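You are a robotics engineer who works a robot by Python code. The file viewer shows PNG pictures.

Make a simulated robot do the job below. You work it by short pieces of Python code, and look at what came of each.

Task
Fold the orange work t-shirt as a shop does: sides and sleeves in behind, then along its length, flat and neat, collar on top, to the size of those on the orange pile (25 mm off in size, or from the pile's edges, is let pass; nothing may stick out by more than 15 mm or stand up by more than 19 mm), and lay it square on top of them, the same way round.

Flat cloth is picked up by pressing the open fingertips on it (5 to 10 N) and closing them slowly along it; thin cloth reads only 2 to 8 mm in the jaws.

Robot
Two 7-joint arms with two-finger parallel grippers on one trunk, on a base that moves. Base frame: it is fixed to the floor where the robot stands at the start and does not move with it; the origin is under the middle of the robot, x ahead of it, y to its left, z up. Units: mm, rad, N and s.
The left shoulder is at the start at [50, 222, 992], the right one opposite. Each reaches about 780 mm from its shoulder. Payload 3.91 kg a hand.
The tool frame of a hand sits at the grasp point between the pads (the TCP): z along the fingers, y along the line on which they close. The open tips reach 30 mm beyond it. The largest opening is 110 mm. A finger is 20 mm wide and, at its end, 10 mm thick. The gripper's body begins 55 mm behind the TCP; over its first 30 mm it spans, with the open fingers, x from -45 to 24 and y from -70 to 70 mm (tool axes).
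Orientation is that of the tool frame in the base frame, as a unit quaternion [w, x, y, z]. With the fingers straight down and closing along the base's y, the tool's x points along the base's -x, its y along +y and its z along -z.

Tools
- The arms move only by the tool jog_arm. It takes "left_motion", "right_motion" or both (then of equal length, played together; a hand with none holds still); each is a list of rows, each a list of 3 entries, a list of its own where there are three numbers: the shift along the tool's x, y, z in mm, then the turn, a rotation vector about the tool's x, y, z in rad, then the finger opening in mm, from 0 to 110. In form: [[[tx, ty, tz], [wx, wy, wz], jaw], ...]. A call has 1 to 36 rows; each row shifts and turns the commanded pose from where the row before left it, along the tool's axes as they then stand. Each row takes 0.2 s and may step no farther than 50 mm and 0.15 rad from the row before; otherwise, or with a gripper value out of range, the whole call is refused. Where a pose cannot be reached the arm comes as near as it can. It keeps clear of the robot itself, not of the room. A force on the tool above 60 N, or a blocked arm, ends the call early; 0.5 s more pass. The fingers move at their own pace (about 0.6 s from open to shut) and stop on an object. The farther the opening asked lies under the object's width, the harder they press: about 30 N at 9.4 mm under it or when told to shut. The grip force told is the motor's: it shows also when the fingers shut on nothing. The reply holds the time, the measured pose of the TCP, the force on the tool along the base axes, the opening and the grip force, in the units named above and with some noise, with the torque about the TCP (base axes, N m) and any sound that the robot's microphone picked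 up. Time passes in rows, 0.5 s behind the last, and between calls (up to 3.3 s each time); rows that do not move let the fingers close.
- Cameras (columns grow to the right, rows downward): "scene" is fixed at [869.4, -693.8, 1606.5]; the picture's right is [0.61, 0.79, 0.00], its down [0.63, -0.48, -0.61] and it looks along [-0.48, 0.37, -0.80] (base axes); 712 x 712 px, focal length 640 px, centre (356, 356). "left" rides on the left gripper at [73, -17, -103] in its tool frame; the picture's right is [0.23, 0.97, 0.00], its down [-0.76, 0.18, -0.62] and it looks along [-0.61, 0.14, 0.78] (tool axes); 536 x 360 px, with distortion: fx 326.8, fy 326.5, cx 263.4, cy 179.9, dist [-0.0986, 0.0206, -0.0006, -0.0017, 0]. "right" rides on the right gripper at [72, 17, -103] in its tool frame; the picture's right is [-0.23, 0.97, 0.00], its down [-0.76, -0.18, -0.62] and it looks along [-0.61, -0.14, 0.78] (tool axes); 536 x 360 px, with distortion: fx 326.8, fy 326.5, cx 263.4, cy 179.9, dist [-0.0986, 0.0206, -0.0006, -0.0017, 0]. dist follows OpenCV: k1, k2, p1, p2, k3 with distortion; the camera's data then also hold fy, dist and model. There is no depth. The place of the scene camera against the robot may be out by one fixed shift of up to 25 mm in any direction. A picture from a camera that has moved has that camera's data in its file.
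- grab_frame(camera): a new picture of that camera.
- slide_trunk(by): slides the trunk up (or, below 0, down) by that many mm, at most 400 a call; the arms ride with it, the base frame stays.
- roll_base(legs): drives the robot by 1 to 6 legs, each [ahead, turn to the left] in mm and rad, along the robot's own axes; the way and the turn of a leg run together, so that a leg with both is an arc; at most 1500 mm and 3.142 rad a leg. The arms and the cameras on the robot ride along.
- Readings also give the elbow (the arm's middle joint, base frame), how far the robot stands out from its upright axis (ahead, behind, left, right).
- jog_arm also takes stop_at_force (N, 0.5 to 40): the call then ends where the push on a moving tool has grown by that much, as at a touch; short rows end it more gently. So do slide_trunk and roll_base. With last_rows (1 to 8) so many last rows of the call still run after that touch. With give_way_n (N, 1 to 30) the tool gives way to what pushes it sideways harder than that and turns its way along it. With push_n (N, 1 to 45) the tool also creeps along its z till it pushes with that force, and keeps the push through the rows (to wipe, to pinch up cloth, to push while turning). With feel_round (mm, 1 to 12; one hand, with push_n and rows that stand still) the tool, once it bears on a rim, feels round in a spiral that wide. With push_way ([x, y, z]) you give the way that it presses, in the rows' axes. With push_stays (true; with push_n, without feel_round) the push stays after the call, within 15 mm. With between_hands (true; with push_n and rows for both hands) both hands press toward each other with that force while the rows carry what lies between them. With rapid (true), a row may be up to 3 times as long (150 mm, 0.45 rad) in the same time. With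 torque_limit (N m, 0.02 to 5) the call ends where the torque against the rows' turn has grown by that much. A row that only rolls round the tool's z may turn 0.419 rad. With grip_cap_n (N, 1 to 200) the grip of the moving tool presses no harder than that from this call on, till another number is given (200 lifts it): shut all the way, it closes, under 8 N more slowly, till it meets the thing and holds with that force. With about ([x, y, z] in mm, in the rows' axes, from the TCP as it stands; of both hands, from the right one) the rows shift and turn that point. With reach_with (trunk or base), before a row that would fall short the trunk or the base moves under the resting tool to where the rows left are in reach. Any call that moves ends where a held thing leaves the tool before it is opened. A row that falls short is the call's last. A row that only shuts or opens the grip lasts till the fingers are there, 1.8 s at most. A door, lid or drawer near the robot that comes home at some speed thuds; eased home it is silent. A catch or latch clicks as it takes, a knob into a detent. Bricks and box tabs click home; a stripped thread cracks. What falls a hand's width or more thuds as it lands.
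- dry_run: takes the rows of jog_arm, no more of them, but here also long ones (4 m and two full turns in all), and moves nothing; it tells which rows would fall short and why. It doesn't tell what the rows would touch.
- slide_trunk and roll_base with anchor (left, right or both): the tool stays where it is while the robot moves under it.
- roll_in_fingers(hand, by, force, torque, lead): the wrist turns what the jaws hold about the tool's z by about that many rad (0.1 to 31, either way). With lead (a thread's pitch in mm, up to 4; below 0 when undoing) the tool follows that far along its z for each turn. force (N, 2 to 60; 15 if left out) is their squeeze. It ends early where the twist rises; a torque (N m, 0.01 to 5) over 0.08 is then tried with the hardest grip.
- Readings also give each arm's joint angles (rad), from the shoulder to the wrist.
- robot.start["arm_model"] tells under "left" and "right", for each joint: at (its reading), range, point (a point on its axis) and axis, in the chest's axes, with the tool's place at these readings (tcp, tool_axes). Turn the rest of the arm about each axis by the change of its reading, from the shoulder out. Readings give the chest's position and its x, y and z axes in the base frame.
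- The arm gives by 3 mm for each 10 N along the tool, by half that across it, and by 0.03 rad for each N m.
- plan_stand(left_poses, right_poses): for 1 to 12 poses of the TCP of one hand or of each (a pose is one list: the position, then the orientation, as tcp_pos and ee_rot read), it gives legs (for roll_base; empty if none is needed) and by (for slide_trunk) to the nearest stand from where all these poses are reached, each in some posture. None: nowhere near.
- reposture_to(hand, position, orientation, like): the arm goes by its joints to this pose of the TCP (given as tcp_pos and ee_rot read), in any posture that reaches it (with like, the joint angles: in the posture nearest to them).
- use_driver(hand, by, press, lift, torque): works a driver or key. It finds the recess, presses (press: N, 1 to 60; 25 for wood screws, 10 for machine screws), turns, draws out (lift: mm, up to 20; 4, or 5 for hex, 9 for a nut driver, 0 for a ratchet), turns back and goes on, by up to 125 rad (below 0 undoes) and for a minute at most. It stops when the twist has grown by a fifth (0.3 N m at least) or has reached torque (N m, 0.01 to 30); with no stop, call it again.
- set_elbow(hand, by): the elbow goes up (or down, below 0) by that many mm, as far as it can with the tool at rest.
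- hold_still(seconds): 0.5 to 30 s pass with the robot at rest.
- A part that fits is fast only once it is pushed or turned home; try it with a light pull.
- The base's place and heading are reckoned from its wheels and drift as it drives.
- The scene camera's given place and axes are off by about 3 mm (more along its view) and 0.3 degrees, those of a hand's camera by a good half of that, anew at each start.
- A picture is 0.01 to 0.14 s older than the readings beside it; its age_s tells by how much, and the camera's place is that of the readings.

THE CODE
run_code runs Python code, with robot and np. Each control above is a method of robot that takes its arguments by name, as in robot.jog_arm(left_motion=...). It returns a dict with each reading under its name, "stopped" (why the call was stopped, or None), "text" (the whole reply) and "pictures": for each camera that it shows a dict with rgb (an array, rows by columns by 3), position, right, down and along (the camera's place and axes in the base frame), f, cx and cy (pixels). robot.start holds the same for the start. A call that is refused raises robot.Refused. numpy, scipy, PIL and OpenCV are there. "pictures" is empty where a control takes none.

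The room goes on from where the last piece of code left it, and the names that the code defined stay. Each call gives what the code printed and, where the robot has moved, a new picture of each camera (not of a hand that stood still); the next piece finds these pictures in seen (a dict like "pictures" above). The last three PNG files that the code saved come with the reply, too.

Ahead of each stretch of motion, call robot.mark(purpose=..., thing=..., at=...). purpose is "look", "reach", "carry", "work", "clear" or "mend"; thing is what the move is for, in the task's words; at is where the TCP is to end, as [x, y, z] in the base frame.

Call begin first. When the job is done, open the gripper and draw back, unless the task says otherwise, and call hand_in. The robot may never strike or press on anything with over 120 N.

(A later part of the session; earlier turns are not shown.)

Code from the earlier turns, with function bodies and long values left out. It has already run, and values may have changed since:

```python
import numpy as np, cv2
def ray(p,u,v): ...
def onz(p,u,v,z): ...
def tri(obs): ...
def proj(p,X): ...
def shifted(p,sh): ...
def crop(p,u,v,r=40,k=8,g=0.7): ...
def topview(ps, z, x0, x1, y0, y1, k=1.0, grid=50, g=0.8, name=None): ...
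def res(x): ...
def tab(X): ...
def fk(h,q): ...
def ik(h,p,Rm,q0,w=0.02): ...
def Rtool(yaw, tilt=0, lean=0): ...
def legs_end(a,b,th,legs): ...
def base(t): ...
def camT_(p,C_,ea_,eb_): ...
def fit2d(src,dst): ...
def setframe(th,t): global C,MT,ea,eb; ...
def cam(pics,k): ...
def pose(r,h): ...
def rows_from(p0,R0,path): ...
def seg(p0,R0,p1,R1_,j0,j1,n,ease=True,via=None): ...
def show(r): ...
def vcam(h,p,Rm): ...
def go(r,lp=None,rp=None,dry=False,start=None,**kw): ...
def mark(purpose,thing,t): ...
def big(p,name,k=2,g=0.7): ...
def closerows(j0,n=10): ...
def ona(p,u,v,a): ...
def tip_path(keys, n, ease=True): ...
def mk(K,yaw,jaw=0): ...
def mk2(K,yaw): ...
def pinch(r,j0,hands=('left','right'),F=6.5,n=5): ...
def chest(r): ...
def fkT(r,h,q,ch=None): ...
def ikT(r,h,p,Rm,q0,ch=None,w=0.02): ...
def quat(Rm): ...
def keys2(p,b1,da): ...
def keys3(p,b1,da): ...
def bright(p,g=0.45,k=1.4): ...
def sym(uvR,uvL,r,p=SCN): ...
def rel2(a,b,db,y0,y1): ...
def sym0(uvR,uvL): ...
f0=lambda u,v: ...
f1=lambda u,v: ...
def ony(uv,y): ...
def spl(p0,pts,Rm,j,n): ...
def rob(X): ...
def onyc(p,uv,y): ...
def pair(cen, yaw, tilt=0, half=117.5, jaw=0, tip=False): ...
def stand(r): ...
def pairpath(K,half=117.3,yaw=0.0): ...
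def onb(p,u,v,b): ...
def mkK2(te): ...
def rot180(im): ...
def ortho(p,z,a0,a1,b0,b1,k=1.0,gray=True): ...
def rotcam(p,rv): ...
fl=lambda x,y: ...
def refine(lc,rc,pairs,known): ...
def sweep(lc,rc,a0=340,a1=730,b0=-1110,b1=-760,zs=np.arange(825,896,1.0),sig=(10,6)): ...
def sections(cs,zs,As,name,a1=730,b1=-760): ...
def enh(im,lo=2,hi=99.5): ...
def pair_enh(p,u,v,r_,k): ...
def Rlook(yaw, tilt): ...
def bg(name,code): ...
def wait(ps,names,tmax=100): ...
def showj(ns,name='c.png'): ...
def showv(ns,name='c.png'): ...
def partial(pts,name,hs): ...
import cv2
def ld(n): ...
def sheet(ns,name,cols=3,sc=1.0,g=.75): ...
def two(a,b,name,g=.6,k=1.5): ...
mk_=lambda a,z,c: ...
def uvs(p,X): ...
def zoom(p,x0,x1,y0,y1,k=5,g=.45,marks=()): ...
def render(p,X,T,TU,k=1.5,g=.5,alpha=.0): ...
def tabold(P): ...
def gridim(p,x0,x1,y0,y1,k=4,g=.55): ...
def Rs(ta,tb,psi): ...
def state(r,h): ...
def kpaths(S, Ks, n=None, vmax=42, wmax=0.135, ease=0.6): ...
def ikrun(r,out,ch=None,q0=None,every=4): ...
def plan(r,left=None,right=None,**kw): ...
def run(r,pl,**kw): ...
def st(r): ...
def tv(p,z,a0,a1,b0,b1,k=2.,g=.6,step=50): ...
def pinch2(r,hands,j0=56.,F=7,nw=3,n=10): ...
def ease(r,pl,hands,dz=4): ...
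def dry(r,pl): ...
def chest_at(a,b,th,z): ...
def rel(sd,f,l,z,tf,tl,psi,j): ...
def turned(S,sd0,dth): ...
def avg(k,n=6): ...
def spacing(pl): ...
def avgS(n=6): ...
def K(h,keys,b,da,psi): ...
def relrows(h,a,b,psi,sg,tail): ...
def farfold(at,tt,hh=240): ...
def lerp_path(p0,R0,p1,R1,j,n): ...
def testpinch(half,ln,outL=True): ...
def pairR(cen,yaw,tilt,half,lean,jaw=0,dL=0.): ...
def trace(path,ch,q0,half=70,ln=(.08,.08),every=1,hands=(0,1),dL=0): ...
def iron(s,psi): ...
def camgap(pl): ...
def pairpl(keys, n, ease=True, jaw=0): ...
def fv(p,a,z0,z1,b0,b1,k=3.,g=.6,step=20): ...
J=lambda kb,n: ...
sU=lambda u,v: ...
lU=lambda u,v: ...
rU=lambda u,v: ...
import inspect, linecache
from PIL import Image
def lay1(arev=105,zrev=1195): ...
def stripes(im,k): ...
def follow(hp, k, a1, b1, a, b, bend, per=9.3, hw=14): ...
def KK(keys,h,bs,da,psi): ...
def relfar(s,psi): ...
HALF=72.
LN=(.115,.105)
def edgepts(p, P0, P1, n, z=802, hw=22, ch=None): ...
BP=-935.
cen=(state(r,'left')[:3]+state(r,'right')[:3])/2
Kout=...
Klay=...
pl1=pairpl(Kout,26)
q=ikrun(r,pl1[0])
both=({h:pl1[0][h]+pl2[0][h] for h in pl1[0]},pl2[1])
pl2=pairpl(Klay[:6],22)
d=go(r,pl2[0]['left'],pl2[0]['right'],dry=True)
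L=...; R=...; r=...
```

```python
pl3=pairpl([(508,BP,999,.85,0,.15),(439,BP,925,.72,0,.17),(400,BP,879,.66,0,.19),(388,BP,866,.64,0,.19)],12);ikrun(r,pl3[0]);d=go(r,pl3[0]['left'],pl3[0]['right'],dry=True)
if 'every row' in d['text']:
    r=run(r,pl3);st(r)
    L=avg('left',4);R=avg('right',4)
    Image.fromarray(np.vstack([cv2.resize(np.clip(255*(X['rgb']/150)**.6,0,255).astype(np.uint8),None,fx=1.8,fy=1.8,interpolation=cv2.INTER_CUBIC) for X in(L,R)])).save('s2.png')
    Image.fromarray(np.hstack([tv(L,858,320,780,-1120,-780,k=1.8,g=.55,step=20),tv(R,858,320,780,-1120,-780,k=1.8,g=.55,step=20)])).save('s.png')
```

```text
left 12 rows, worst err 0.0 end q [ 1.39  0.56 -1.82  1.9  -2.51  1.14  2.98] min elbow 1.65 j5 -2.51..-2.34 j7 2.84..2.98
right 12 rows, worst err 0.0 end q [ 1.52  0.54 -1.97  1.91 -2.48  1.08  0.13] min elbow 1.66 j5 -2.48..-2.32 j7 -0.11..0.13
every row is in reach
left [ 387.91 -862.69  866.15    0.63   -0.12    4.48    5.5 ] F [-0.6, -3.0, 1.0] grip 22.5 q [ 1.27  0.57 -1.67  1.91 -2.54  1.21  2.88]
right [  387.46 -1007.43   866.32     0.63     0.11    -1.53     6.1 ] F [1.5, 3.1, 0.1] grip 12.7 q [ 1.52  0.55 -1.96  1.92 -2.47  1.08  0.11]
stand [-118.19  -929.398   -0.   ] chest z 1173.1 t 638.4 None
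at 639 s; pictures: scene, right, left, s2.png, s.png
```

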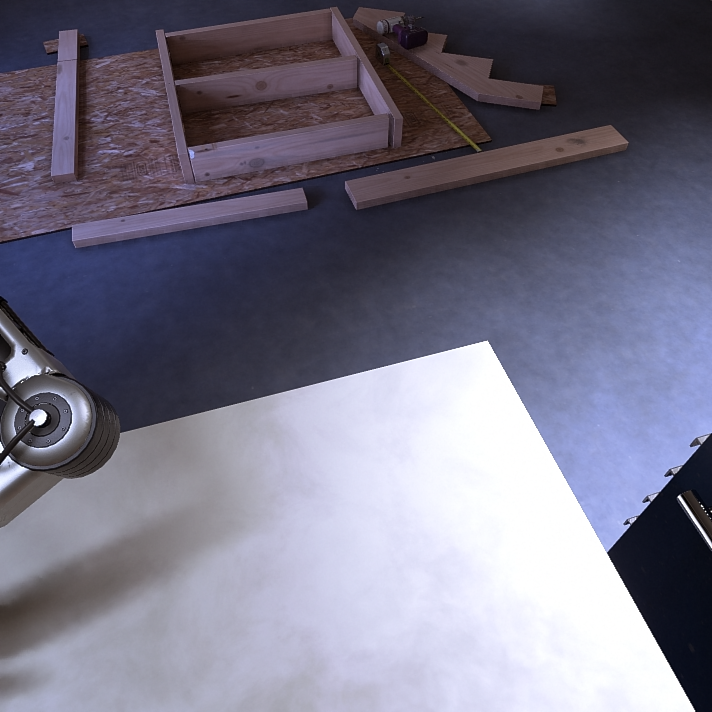

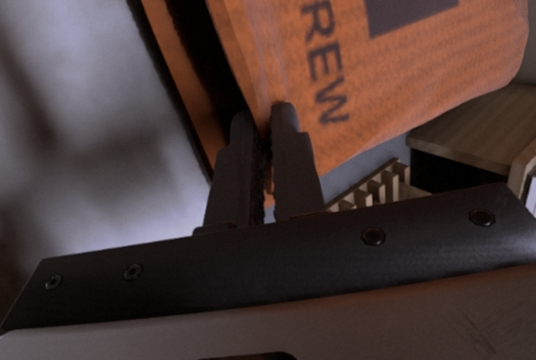

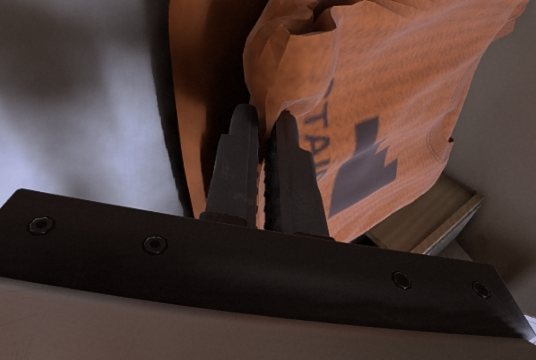

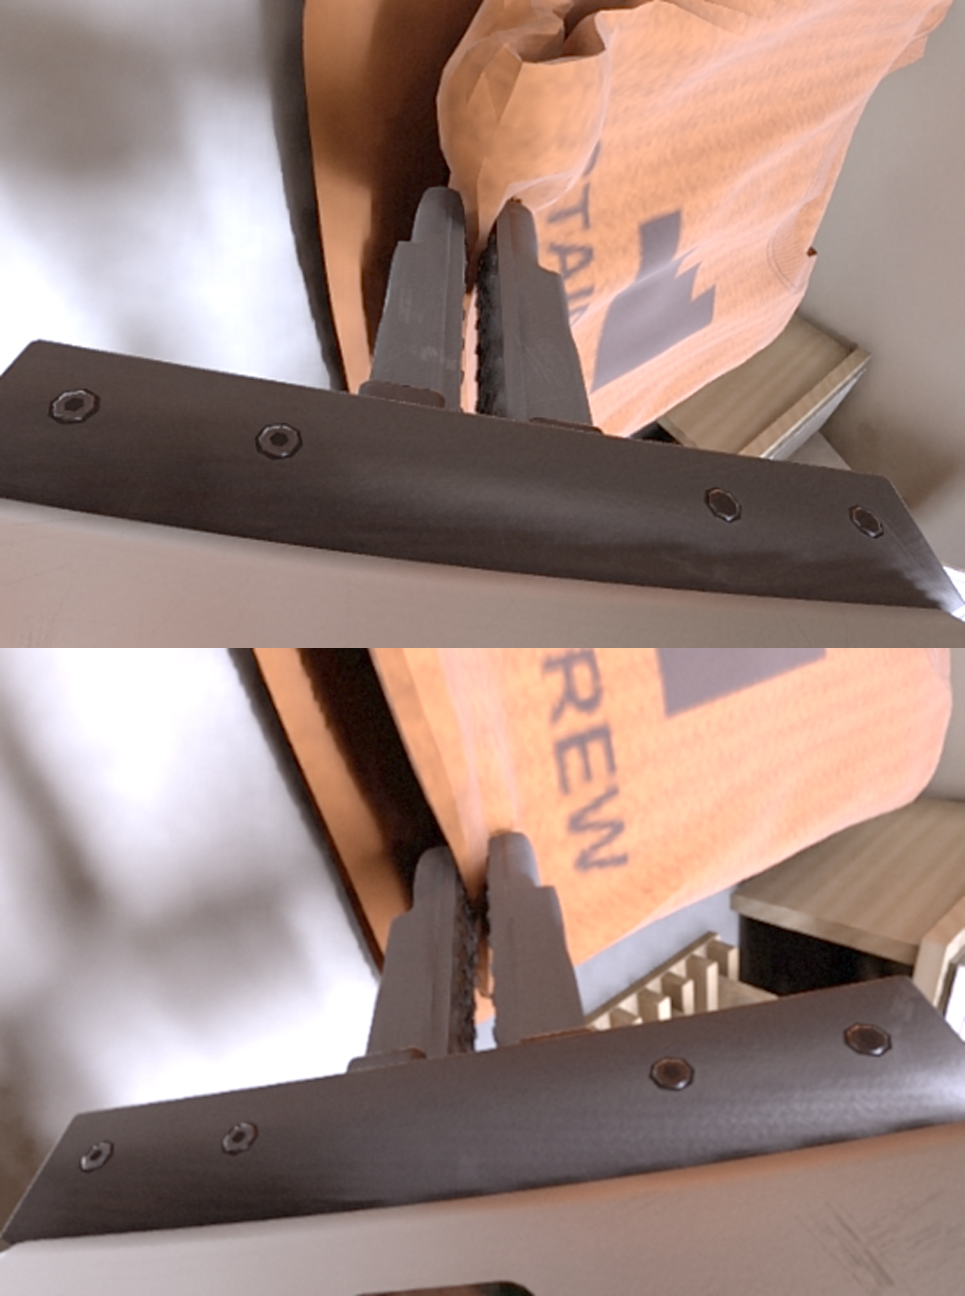

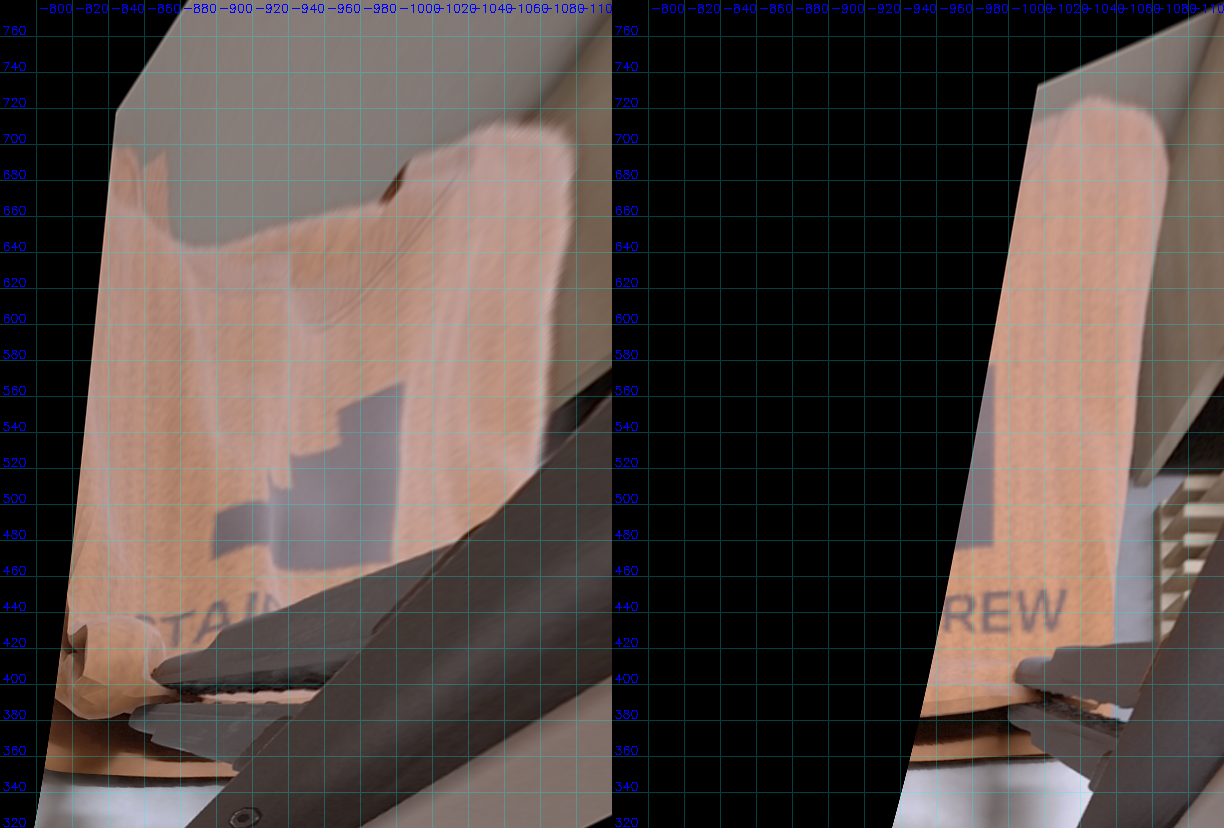

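```python
seq=[(383,859,.635,0),(378,854,.63,0),(377,853,.63,0),(376,853,.63,15),(373,853,.63,25),(367,853,.62,32),(359,854,.61,34),(350,856,.6,35),(340,860,.59,36),(329,868,.58,38),(318,884,.56,40),(308,905,.54,42)]
o={'left':[],'right':[]}
for a_,z_,t_,j_ in seq:
    x,y=pairR((a_,BP,z_),0,t_,HALF,LN,j_,.19);o['left'].append(x);o['right'].append(y)
ikrun(r,o);print(camgap((o,None)));d=go(r,o['left'],o['right'],dry=True)
if 'every row' in d['text']:
    r=go(r,o['left'][:3],o['right'][:3]);st(r)
    L=avg('left',4);R=avg('right',4)
    Image.fromarray(np.vstack([cv2.resize(np.clip(255*(X['rgb']/170)**.6,0,255).astype(np.uint8),None,fx=1.8,fy=1.8,interpolation=cv2.INTER_CUBIC) for X in(L,R)])).save('s2.png')
    Image.fromarray(np.hstack([tv(L,858,320,780,-1120,-780,k=1.8,g=.55,step=20),tv(R,858,320,780,-1120,-780,k=1.8,g=.55,step=20)])).save('s.png')
```

```text
left 12 rows, worst err 0.0 end q [ 1.32  0.63 -1.62  2.2  -2.4   1.43  2.98] min elbow 1.91 j5 -2.58..-2.40 j7 2.89..2.98
right 12 rows, worst err 0.0 end q [ 1.6   0.6  -1.91  2.21 -2.32  1.26  0.19] min elbow 1.92 j5 -2.52..-2.32 j7 0.13..0.20
[18, 18, 18, 18, 18, 18, 18, 18, 18, 18, 18, 18]
every row is in reach
left [ 376.73 -863.27  853.84    0.63   -0.12    4.48    5.8 ] F [0.6, -2.8, 1.3] grip 22.6 q [ 1.21  0.58 -1.65  1.92 -2.59  1.22  2.89]
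right [  378.08 -1006.96   854.11     0.63     0.11    -1.54     6.7 ] F [2.5, 2.5, 3.0] grip 14.5 q [ 1.48  0.54 -1.97  1.93 -2.51  1.09  0.15]
stand [-118.19  -929.398   -0.   ] chest z 1173.9 t 639.5 None
at 640 s; pictures: scene, right, left, s2.png, s.png
```

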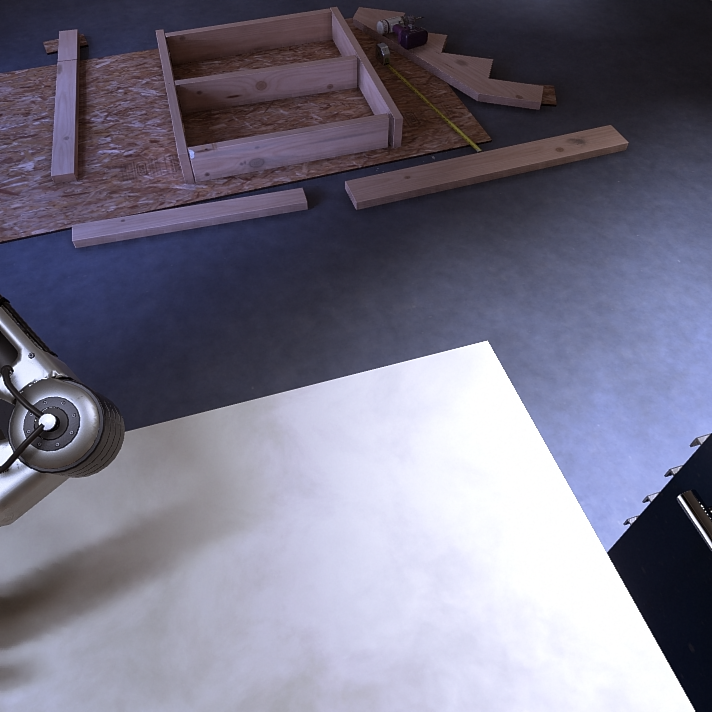

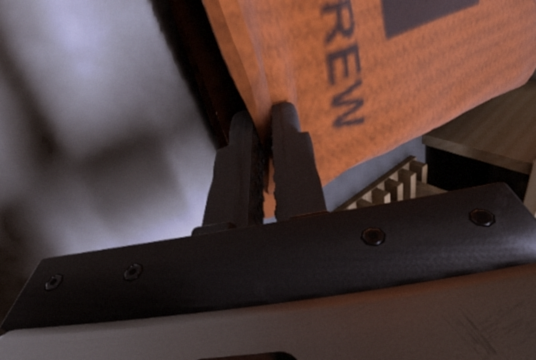

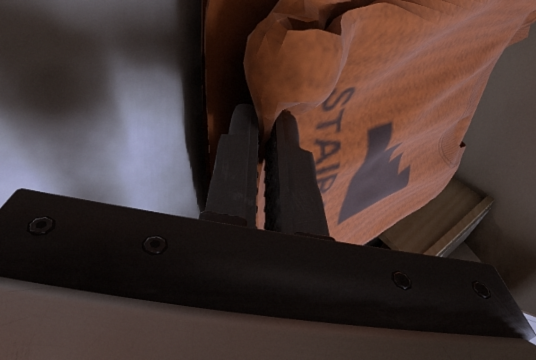

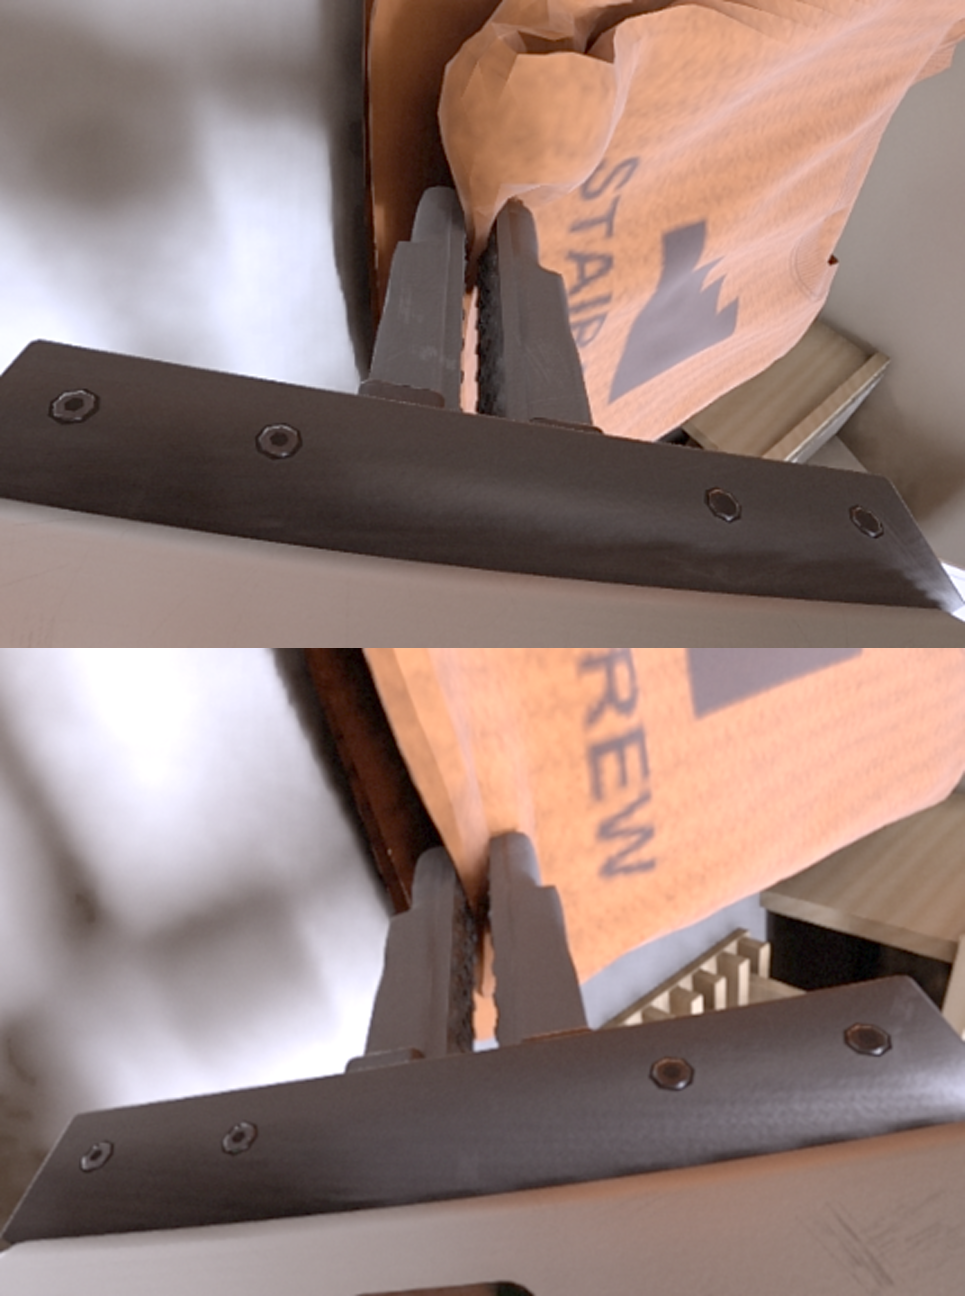

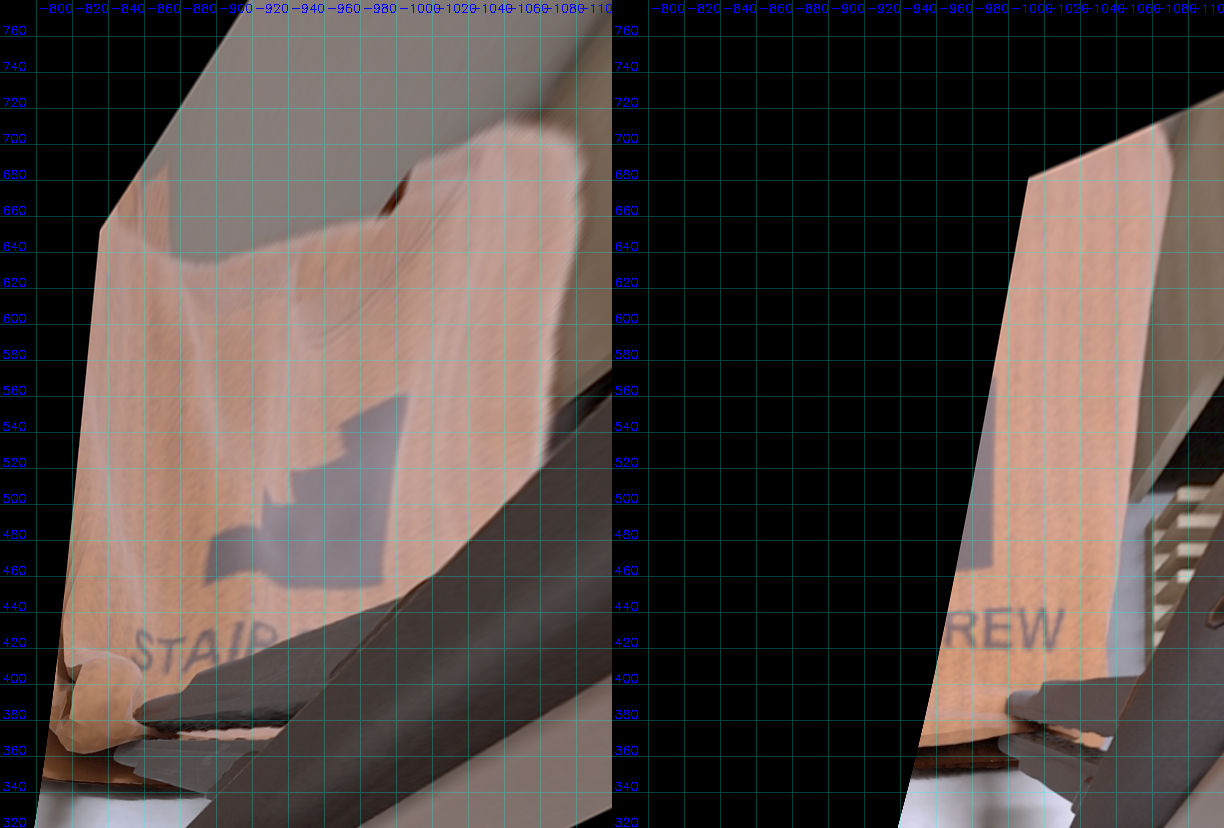

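```python
mark('clear','folded orange t-shirt (let go of the crease)',(293,-1010,930))
r=go(r,o['left'][3:],o['right'][3:]);st(r)
L=avg('left',4);R=avg('right',4)
Image.fromarray(np.vstack([cv2.resize(np.clip(255*(X['rgb']/170)**.6,0,255).astype(np.uint8),None,fx=1.8,fy=1.8,interpolation=cv2.INTER_CUBIC) for X in(L,R)])).save('s2.png')
Image.fromarray(np.hstack([tv(L,858,320,780,-1120,-780,k=1.8,g=.55,step=20),tv(R,858,320,780,-1120,-780,k=1.8,g=.55,step=20)])).save('s.png')
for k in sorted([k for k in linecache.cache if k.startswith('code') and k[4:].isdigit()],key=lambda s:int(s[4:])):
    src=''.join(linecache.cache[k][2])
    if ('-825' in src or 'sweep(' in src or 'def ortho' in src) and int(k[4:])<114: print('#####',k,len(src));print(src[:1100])
```

```text
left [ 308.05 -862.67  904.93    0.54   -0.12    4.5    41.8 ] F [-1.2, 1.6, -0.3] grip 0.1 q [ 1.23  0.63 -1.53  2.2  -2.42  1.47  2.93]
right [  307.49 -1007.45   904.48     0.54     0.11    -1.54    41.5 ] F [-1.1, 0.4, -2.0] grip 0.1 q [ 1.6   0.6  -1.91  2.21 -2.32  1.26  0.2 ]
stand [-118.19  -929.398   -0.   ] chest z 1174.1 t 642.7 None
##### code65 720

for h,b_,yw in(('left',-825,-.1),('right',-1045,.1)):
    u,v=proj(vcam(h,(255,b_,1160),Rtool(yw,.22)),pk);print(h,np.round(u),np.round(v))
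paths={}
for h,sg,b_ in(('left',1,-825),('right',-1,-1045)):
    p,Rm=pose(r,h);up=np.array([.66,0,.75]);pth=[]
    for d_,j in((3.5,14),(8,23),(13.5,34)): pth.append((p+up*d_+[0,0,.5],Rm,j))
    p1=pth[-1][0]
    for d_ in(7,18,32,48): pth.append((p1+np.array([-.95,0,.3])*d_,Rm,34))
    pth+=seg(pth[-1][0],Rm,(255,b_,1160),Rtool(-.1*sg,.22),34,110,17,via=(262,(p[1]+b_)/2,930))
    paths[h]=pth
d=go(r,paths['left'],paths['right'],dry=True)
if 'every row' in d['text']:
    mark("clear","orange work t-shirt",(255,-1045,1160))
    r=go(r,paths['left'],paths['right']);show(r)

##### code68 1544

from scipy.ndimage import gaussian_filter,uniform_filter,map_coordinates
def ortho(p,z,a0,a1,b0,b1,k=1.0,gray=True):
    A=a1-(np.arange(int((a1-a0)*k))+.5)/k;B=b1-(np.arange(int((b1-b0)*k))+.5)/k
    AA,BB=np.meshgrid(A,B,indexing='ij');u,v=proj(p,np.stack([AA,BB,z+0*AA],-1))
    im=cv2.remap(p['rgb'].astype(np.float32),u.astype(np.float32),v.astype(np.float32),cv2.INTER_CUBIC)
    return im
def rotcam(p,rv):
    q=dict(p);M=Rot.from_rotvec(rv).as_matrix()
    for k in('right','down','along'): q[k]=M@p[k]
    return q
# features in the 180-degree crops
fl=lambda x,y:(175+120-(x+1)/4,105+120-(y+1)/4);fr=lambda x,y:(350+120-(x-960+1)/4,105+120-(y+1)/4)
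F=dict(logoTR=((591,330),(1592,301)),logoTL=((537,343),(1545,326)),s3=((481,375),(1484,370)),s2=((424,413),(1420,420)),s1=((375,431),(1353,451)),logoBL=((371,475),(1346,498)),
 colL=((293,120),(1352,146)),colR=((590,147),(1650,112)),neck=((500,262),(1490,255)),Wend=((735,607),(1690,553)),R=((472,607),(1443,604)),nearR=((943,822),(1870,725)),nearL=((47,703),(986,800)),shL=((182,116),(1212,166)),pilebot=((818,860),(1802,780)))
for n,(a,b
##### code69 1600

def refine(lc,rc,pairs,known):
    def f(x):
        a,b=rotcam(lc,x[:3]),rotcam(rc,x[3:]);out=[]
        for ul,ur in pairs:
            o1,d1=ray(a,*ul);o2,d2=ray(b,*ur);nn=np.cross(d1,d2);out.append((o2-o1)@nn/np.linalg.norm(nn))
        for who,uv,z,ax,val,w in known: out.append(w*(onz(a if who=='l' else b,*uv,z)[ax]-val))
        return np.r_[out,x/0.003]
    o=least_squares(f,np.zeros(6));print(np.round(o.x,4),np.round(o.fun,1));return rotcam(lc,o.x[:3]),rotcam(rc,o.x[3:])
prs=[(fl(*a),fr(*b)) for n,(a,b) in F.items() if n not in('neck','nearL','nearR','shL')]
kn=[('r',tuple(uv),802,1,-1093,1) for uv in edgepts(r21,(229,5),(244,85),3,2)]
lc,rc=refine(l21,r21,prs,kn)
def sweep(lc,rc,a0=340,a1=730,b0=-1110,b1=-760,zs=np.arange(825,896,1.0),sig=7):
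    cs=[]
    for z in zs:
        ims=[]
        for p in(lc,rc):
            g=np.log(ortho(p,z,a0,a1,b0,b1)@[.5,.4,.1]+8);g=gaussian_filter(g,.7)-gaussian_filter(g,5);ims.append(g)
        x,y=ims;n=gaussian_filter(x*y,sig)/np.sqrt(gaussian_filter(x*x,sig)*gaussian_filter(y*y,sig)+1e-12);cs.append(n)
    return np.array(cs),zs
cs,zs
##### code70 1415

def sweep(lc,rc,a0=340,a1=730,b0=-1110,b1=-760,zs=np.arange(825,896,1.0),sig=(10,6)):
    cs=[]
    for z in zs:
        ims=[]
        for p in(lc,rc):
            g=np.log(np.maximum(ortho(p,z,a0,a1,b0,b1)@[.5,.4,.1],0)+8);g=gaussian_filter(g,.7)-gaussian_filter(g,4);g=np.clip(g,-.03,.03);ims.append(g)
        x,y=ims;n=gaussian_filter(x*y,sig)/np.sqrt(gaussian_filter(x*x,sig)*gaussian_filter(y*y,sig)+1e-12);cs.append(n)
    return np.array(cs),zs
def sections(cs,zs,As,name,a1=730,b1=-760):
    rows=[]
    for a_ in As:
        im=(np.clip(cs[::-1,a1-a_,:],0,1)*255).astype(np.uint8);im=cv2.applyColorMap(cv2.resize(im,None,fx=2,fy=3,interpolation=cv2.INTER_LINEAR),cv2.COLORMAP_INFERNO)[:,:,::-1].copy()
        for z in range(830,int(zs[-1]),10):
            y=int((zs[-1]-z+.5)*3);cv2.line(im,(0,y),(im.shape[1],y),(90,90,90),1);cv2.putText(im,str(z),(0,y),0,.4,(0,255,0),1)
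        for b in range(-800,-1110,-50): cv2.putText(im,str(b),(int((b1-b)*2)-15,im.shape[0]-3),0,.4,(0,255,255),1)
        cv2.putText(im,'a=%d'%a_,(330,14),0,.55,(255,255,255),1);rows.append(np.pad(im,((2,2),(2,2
at 643 s; pictures: scene, right, left, s2.png, s.png
```

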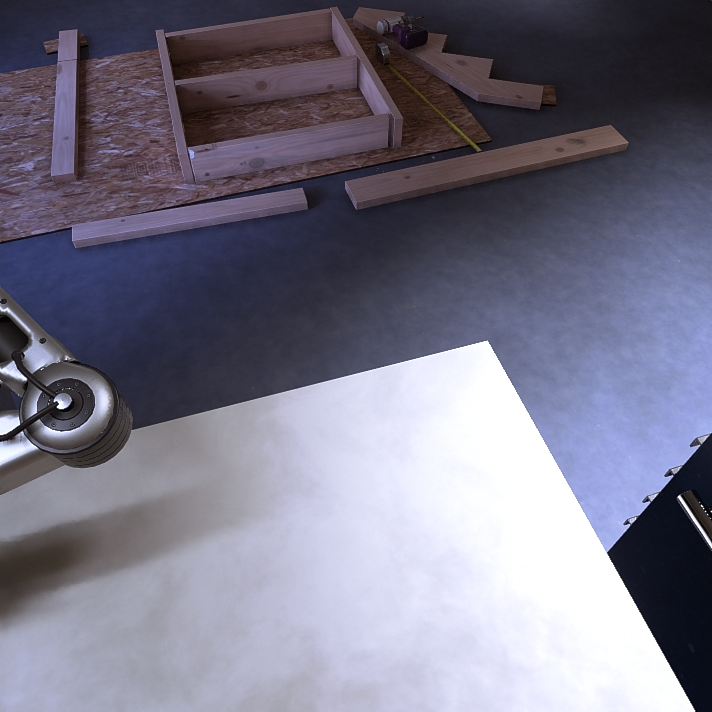

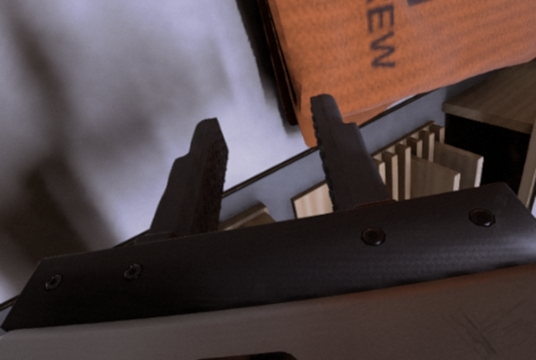

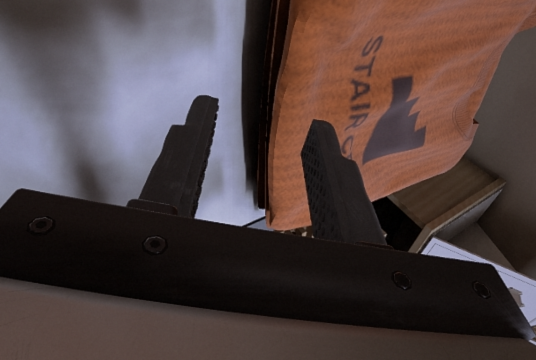

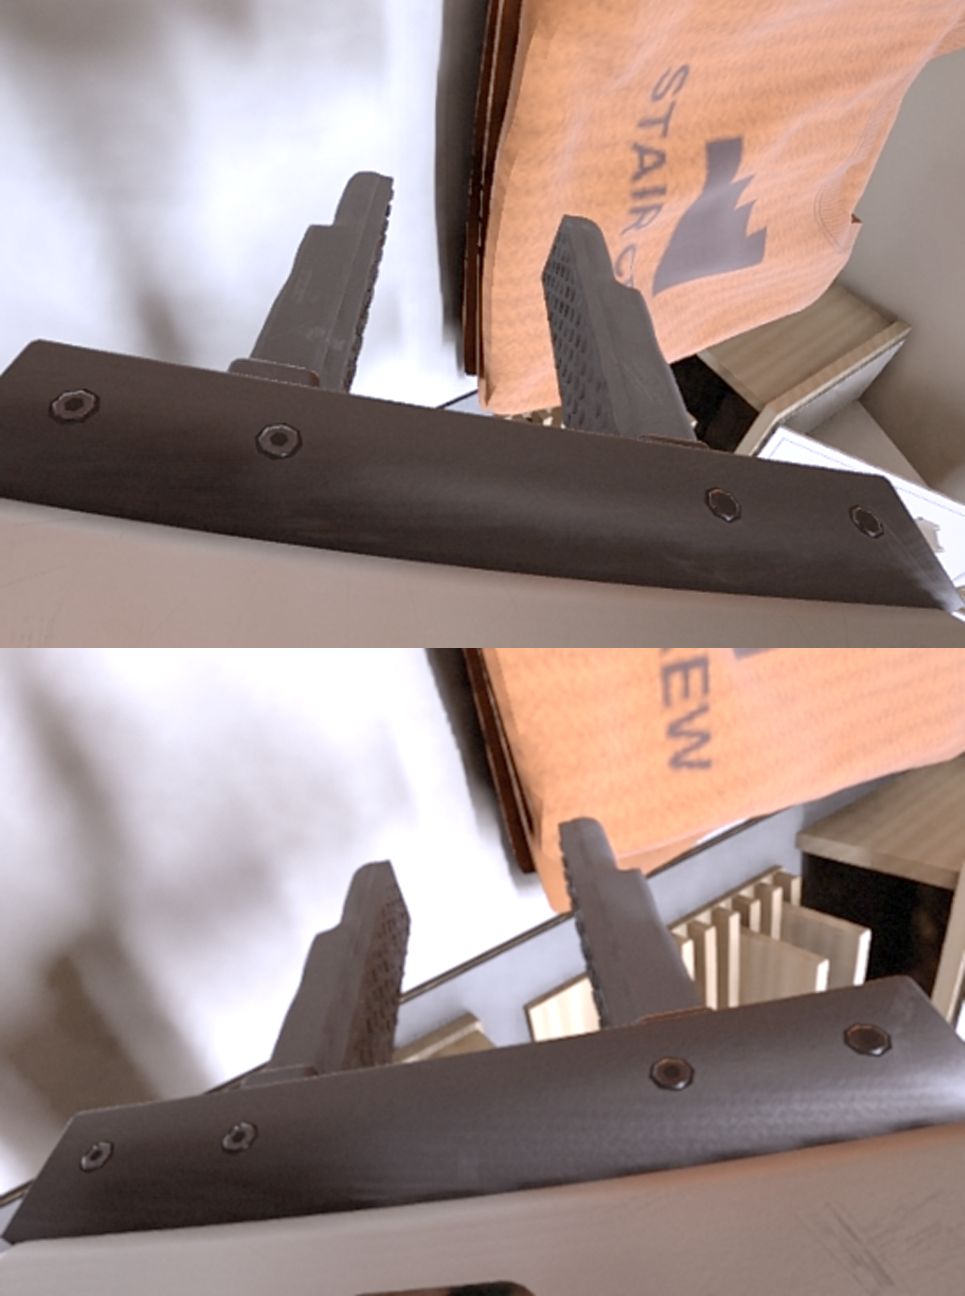

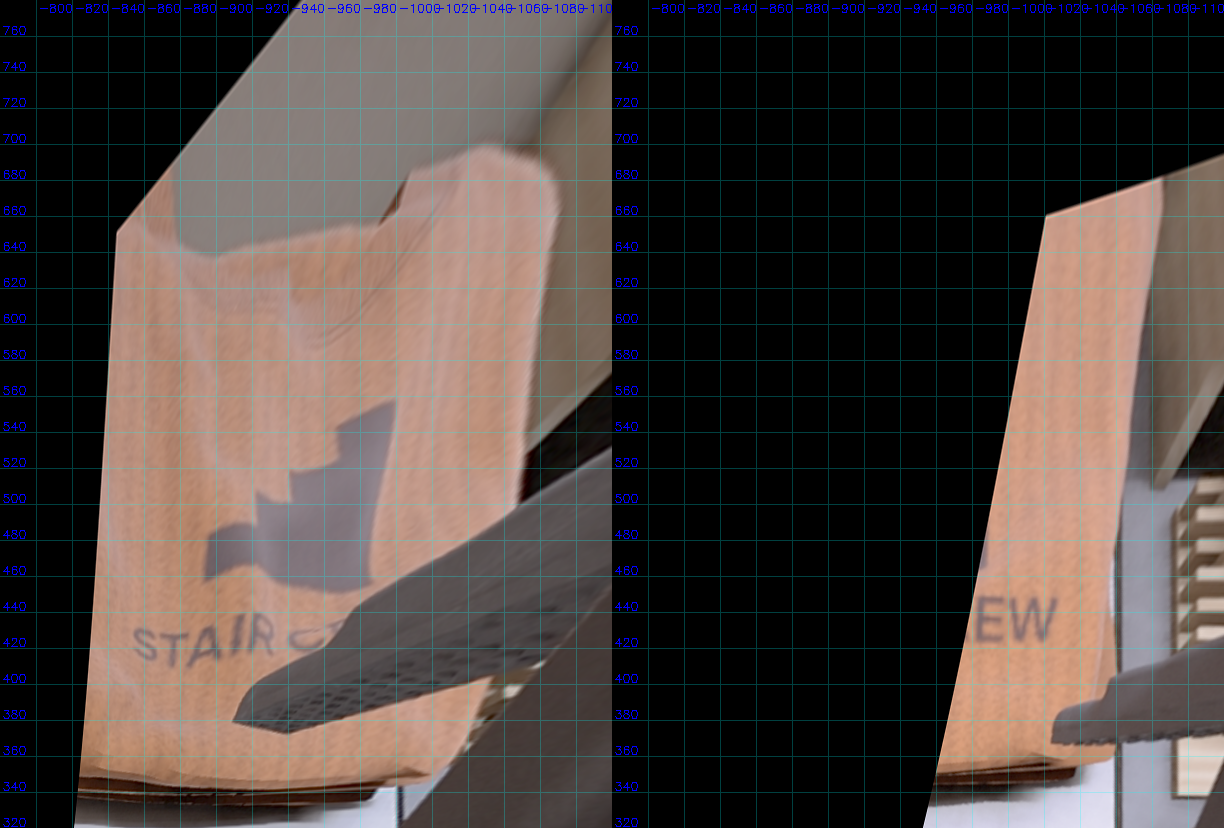

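```python
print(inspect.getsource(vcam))
pk=np.array([[355,-790,850],[355,-1075,850],[710,-1075,850],[710,-790,850],[530,-933,850]],float)
def look(h,k):
    R_=Rs(*k[3:6]);p=np.array(k[:3])-30*R_[:,2];c=vcam(h,p,R_);uv=uvs(c,pk);print(h,k,'cam',np.round(c['position']),np.round(uv).astype(int).tolist())
for k in[(370,-790,1150,.45,0,4.55),(400,-800,1150,.4,.05,4.55),(420,-800,1150,.35,.1,4.5),(400,-800,1180,.35,.1,4.6),(400,-820,1180,.35,.2,4.6)]: look('left',k)
for k in[(262,-1010,1150,.22,0,.05),(300,-1010,1150,.2,0,.0),(300,-1010,1180,.15,0,-.1),(330,-1010,1180,.1,0,-.1)]: look('right',k)
```

```text
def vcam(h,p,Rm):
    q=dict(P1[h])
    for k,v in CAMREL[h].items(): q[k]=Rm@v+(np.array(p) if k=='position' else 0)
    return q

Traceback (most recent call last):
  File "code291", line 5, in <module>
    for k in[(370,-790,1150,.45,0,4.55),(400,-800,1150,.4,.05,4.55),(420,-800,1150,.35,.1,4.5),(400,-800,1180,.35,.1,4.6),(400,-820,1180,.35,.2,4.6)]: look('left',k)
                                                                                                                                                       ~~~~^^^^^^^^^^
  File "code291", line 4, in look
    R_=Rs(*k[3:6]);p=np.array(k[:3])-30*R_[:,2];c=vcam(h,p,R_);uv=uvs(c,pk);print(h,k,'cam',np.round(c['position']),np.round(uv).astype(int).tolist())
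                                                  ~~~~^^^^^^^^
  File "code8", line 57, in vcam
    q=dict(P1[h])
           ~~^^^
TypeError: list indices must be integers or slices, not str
at 643 s; pictures: none, as the robot has not moved
```

```python
CAM0={'left':L,'right':R};POSE0={h:pose(r,h) for h in CAM0}
def vcam(h,p,Rm):
    q=dict(CAM0[h]);p0,R0=POSE0[h];q['position']=np.array(p)+Rm@R0.T@(q['position']-p0)
    for k in('right','down','along'): q[k]=Rm@R0.T@q[k]
    return q
for k in[(370,-790,1150,.45,0,4.55),(400,-800,1150,.4,.05,4.55),(420,-800,1150,.35,.1,4.5),(400,-800,1180,.35,.1,4.6),(400,-820,1180,.35,.2,4.6)]: look('left',k)
for k in[(262,-1010,1150,.22,0,.05),(300,-1010,1150,.2,0,.0),(300,-1010,1180,.15,0,-.1),(330,-1010,1180,.1,0,-.1)]: look('right',k)
```

```text
left (370, -790, 1150, 0.45, 0, 4.55) cam [ 307. -716. 1267.] [[136, 5], [164, 196], [341, 154], [377, 2], [267, 101]]
left (400, -800, 1150, 0.4, 0.05, 4.55) cam [ 342. -732. 1274.] [[122, 9], [155, 205], [341, 167], [376, 10], [261, 109]]
left (420, -800, 1150, 0.35, 0.1, 4.5) cam [ 371. -739. 1281.] [[122, 30], [162, 221], [353, 180], [379, 18], [264, 123]]
left (400, -800, 1180, 0.35, 0.1, 4.6) cam [ 344. -739. 1308.] [[135, 12], [153, 200], [336, 177], [373, 27], [259, 114]]
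left (400, -820, 1180, 0.35, 0.2, 4.6) cam [ 343. -773. 1313.] [[136, 22], [152, 215], [339, 191], [369, 38], [260, 126]]
right (262, -1010, 1150, 0.22, 0, 0.05) cam [ 161. -995. 1264.] [[438, -4], [217, 34], [264, 193], [401, 173], [330, 117]]
right (300, -1010, 1150, 0.2, 0, 0.0) cam [ 202. -992. 1266.] [[444, -41], [210, 13], [270, 186], [413, 160], [335, 101]]
right (300, -1010, 1180, 0.15, 0, -0.1) cam [ 211. -984. 1301.] [[433, -53], [218, 21], [289, 186], [429, 150], [343, 95]]
right (330, -1010, 1180, 0.1, 0, -0.1) cam [ 247. -984. 1306.] [[434, -65], [214, 12], [288, 189], [433, 151], [343, 92]]
at 643 s; pictures: none, as the robot has not moved
```

```python
kl=(400,-812,1185,.35,.15,4.6);kr=(240,-1010,1170,.2,0,.1);look('left',kl);look('right',kr)
KL=[(318,-845,1010,.47,-.03,4.52,75),kl+(110,)];KR=[(275,-1025,1020,.38,.06,-.85,75),kr+(110,)]
pl=plan(r,left=KL,right=KR,vmax=40);ikrun(r,pl[0]);print(camgap(pl));d=go(r,pl[0]['left'],pl[0]['right'],dry=True)
if 'every row' in d['text'] and min(camgap(pl))>10:
    mark('clear','folded orange t-shirt (draw back and check it from above)',(234,-1010,1200))
    r=run(r,pl);st(r)
    L=avg('left',12);R=avg('right',12);V1=(L,R)
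    Image.fromarray(np.hstack([tv(L,852,320,760,-1110,-760,k=1.9,g=.6,step=20),tv(R,852,320,760,-1110,-760,k=1.9,g=.6,step=20)])).save('s.png')
    Image.fromarray(np.vstack([cv2.resize(np.clip(255*(X['rgb'][:235,90:470]/170)**.7,0,255).astype(np.uint8),None,fx=3,fy=3,interpolation=cv2.INTER_CUBIC) for X in(L,R)])).save('s2.png')
```

```text
left (400, -812, 1185, 0.35, 0.15, 4.6) cam [ 344. -758. 1316.] [[136, 15], [152, 205], [336, 182], [369, 31], [258, 118]]
right (240, -1010, 1170, 0.2, 0, 0.1) cam [ 141. -999. 1286.] [[426, 20], [221, 44], [257, 196], [388, 183], [323, 127]]
left 17 rows, worst err 0.0 end q [ 1.85  0.38 -1.24  1.45 -1.76  1.99  2.44] min elbow 1.45 j5 -2.40..-1.76 j7 2.44..2.93
right 17 rows, worst err 0.0 end q [ 2.15  0.54 -1.46  1.93 -1.15  1.73 -1.79] min elbow 1.93 j5 -2.28..-1.15 j7 -1.79..0.14
[20, 23, 26, 31, 37, 44, 52, 61, 71, 85, 103, 113, 125, 138, 150, 161, 168]
every row is in reach
left [ 400.38 -812.78 1184.67    0.35    0.15    4.6   109.  ] F [-1.0, -0.1, -0.8] grip 0.1 q [ 2.06  0.41 -1.55  1.44 -1.53  1.79  2.46]
right [  240.83 -1010.92  1170.67     0.2      0.       0.1    109.  ] F [1.5, -0.3, -2.4] grip 0.1 q [ 2.2   0.55 -1.51  1.93 -1.12  1.7  -1.81]
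stand [-118.19  -929.398   -0.   ] chest z 1173.6 t 646.6 None
at 647 s; pictures: scene, right, left, s.png, s2.png
```

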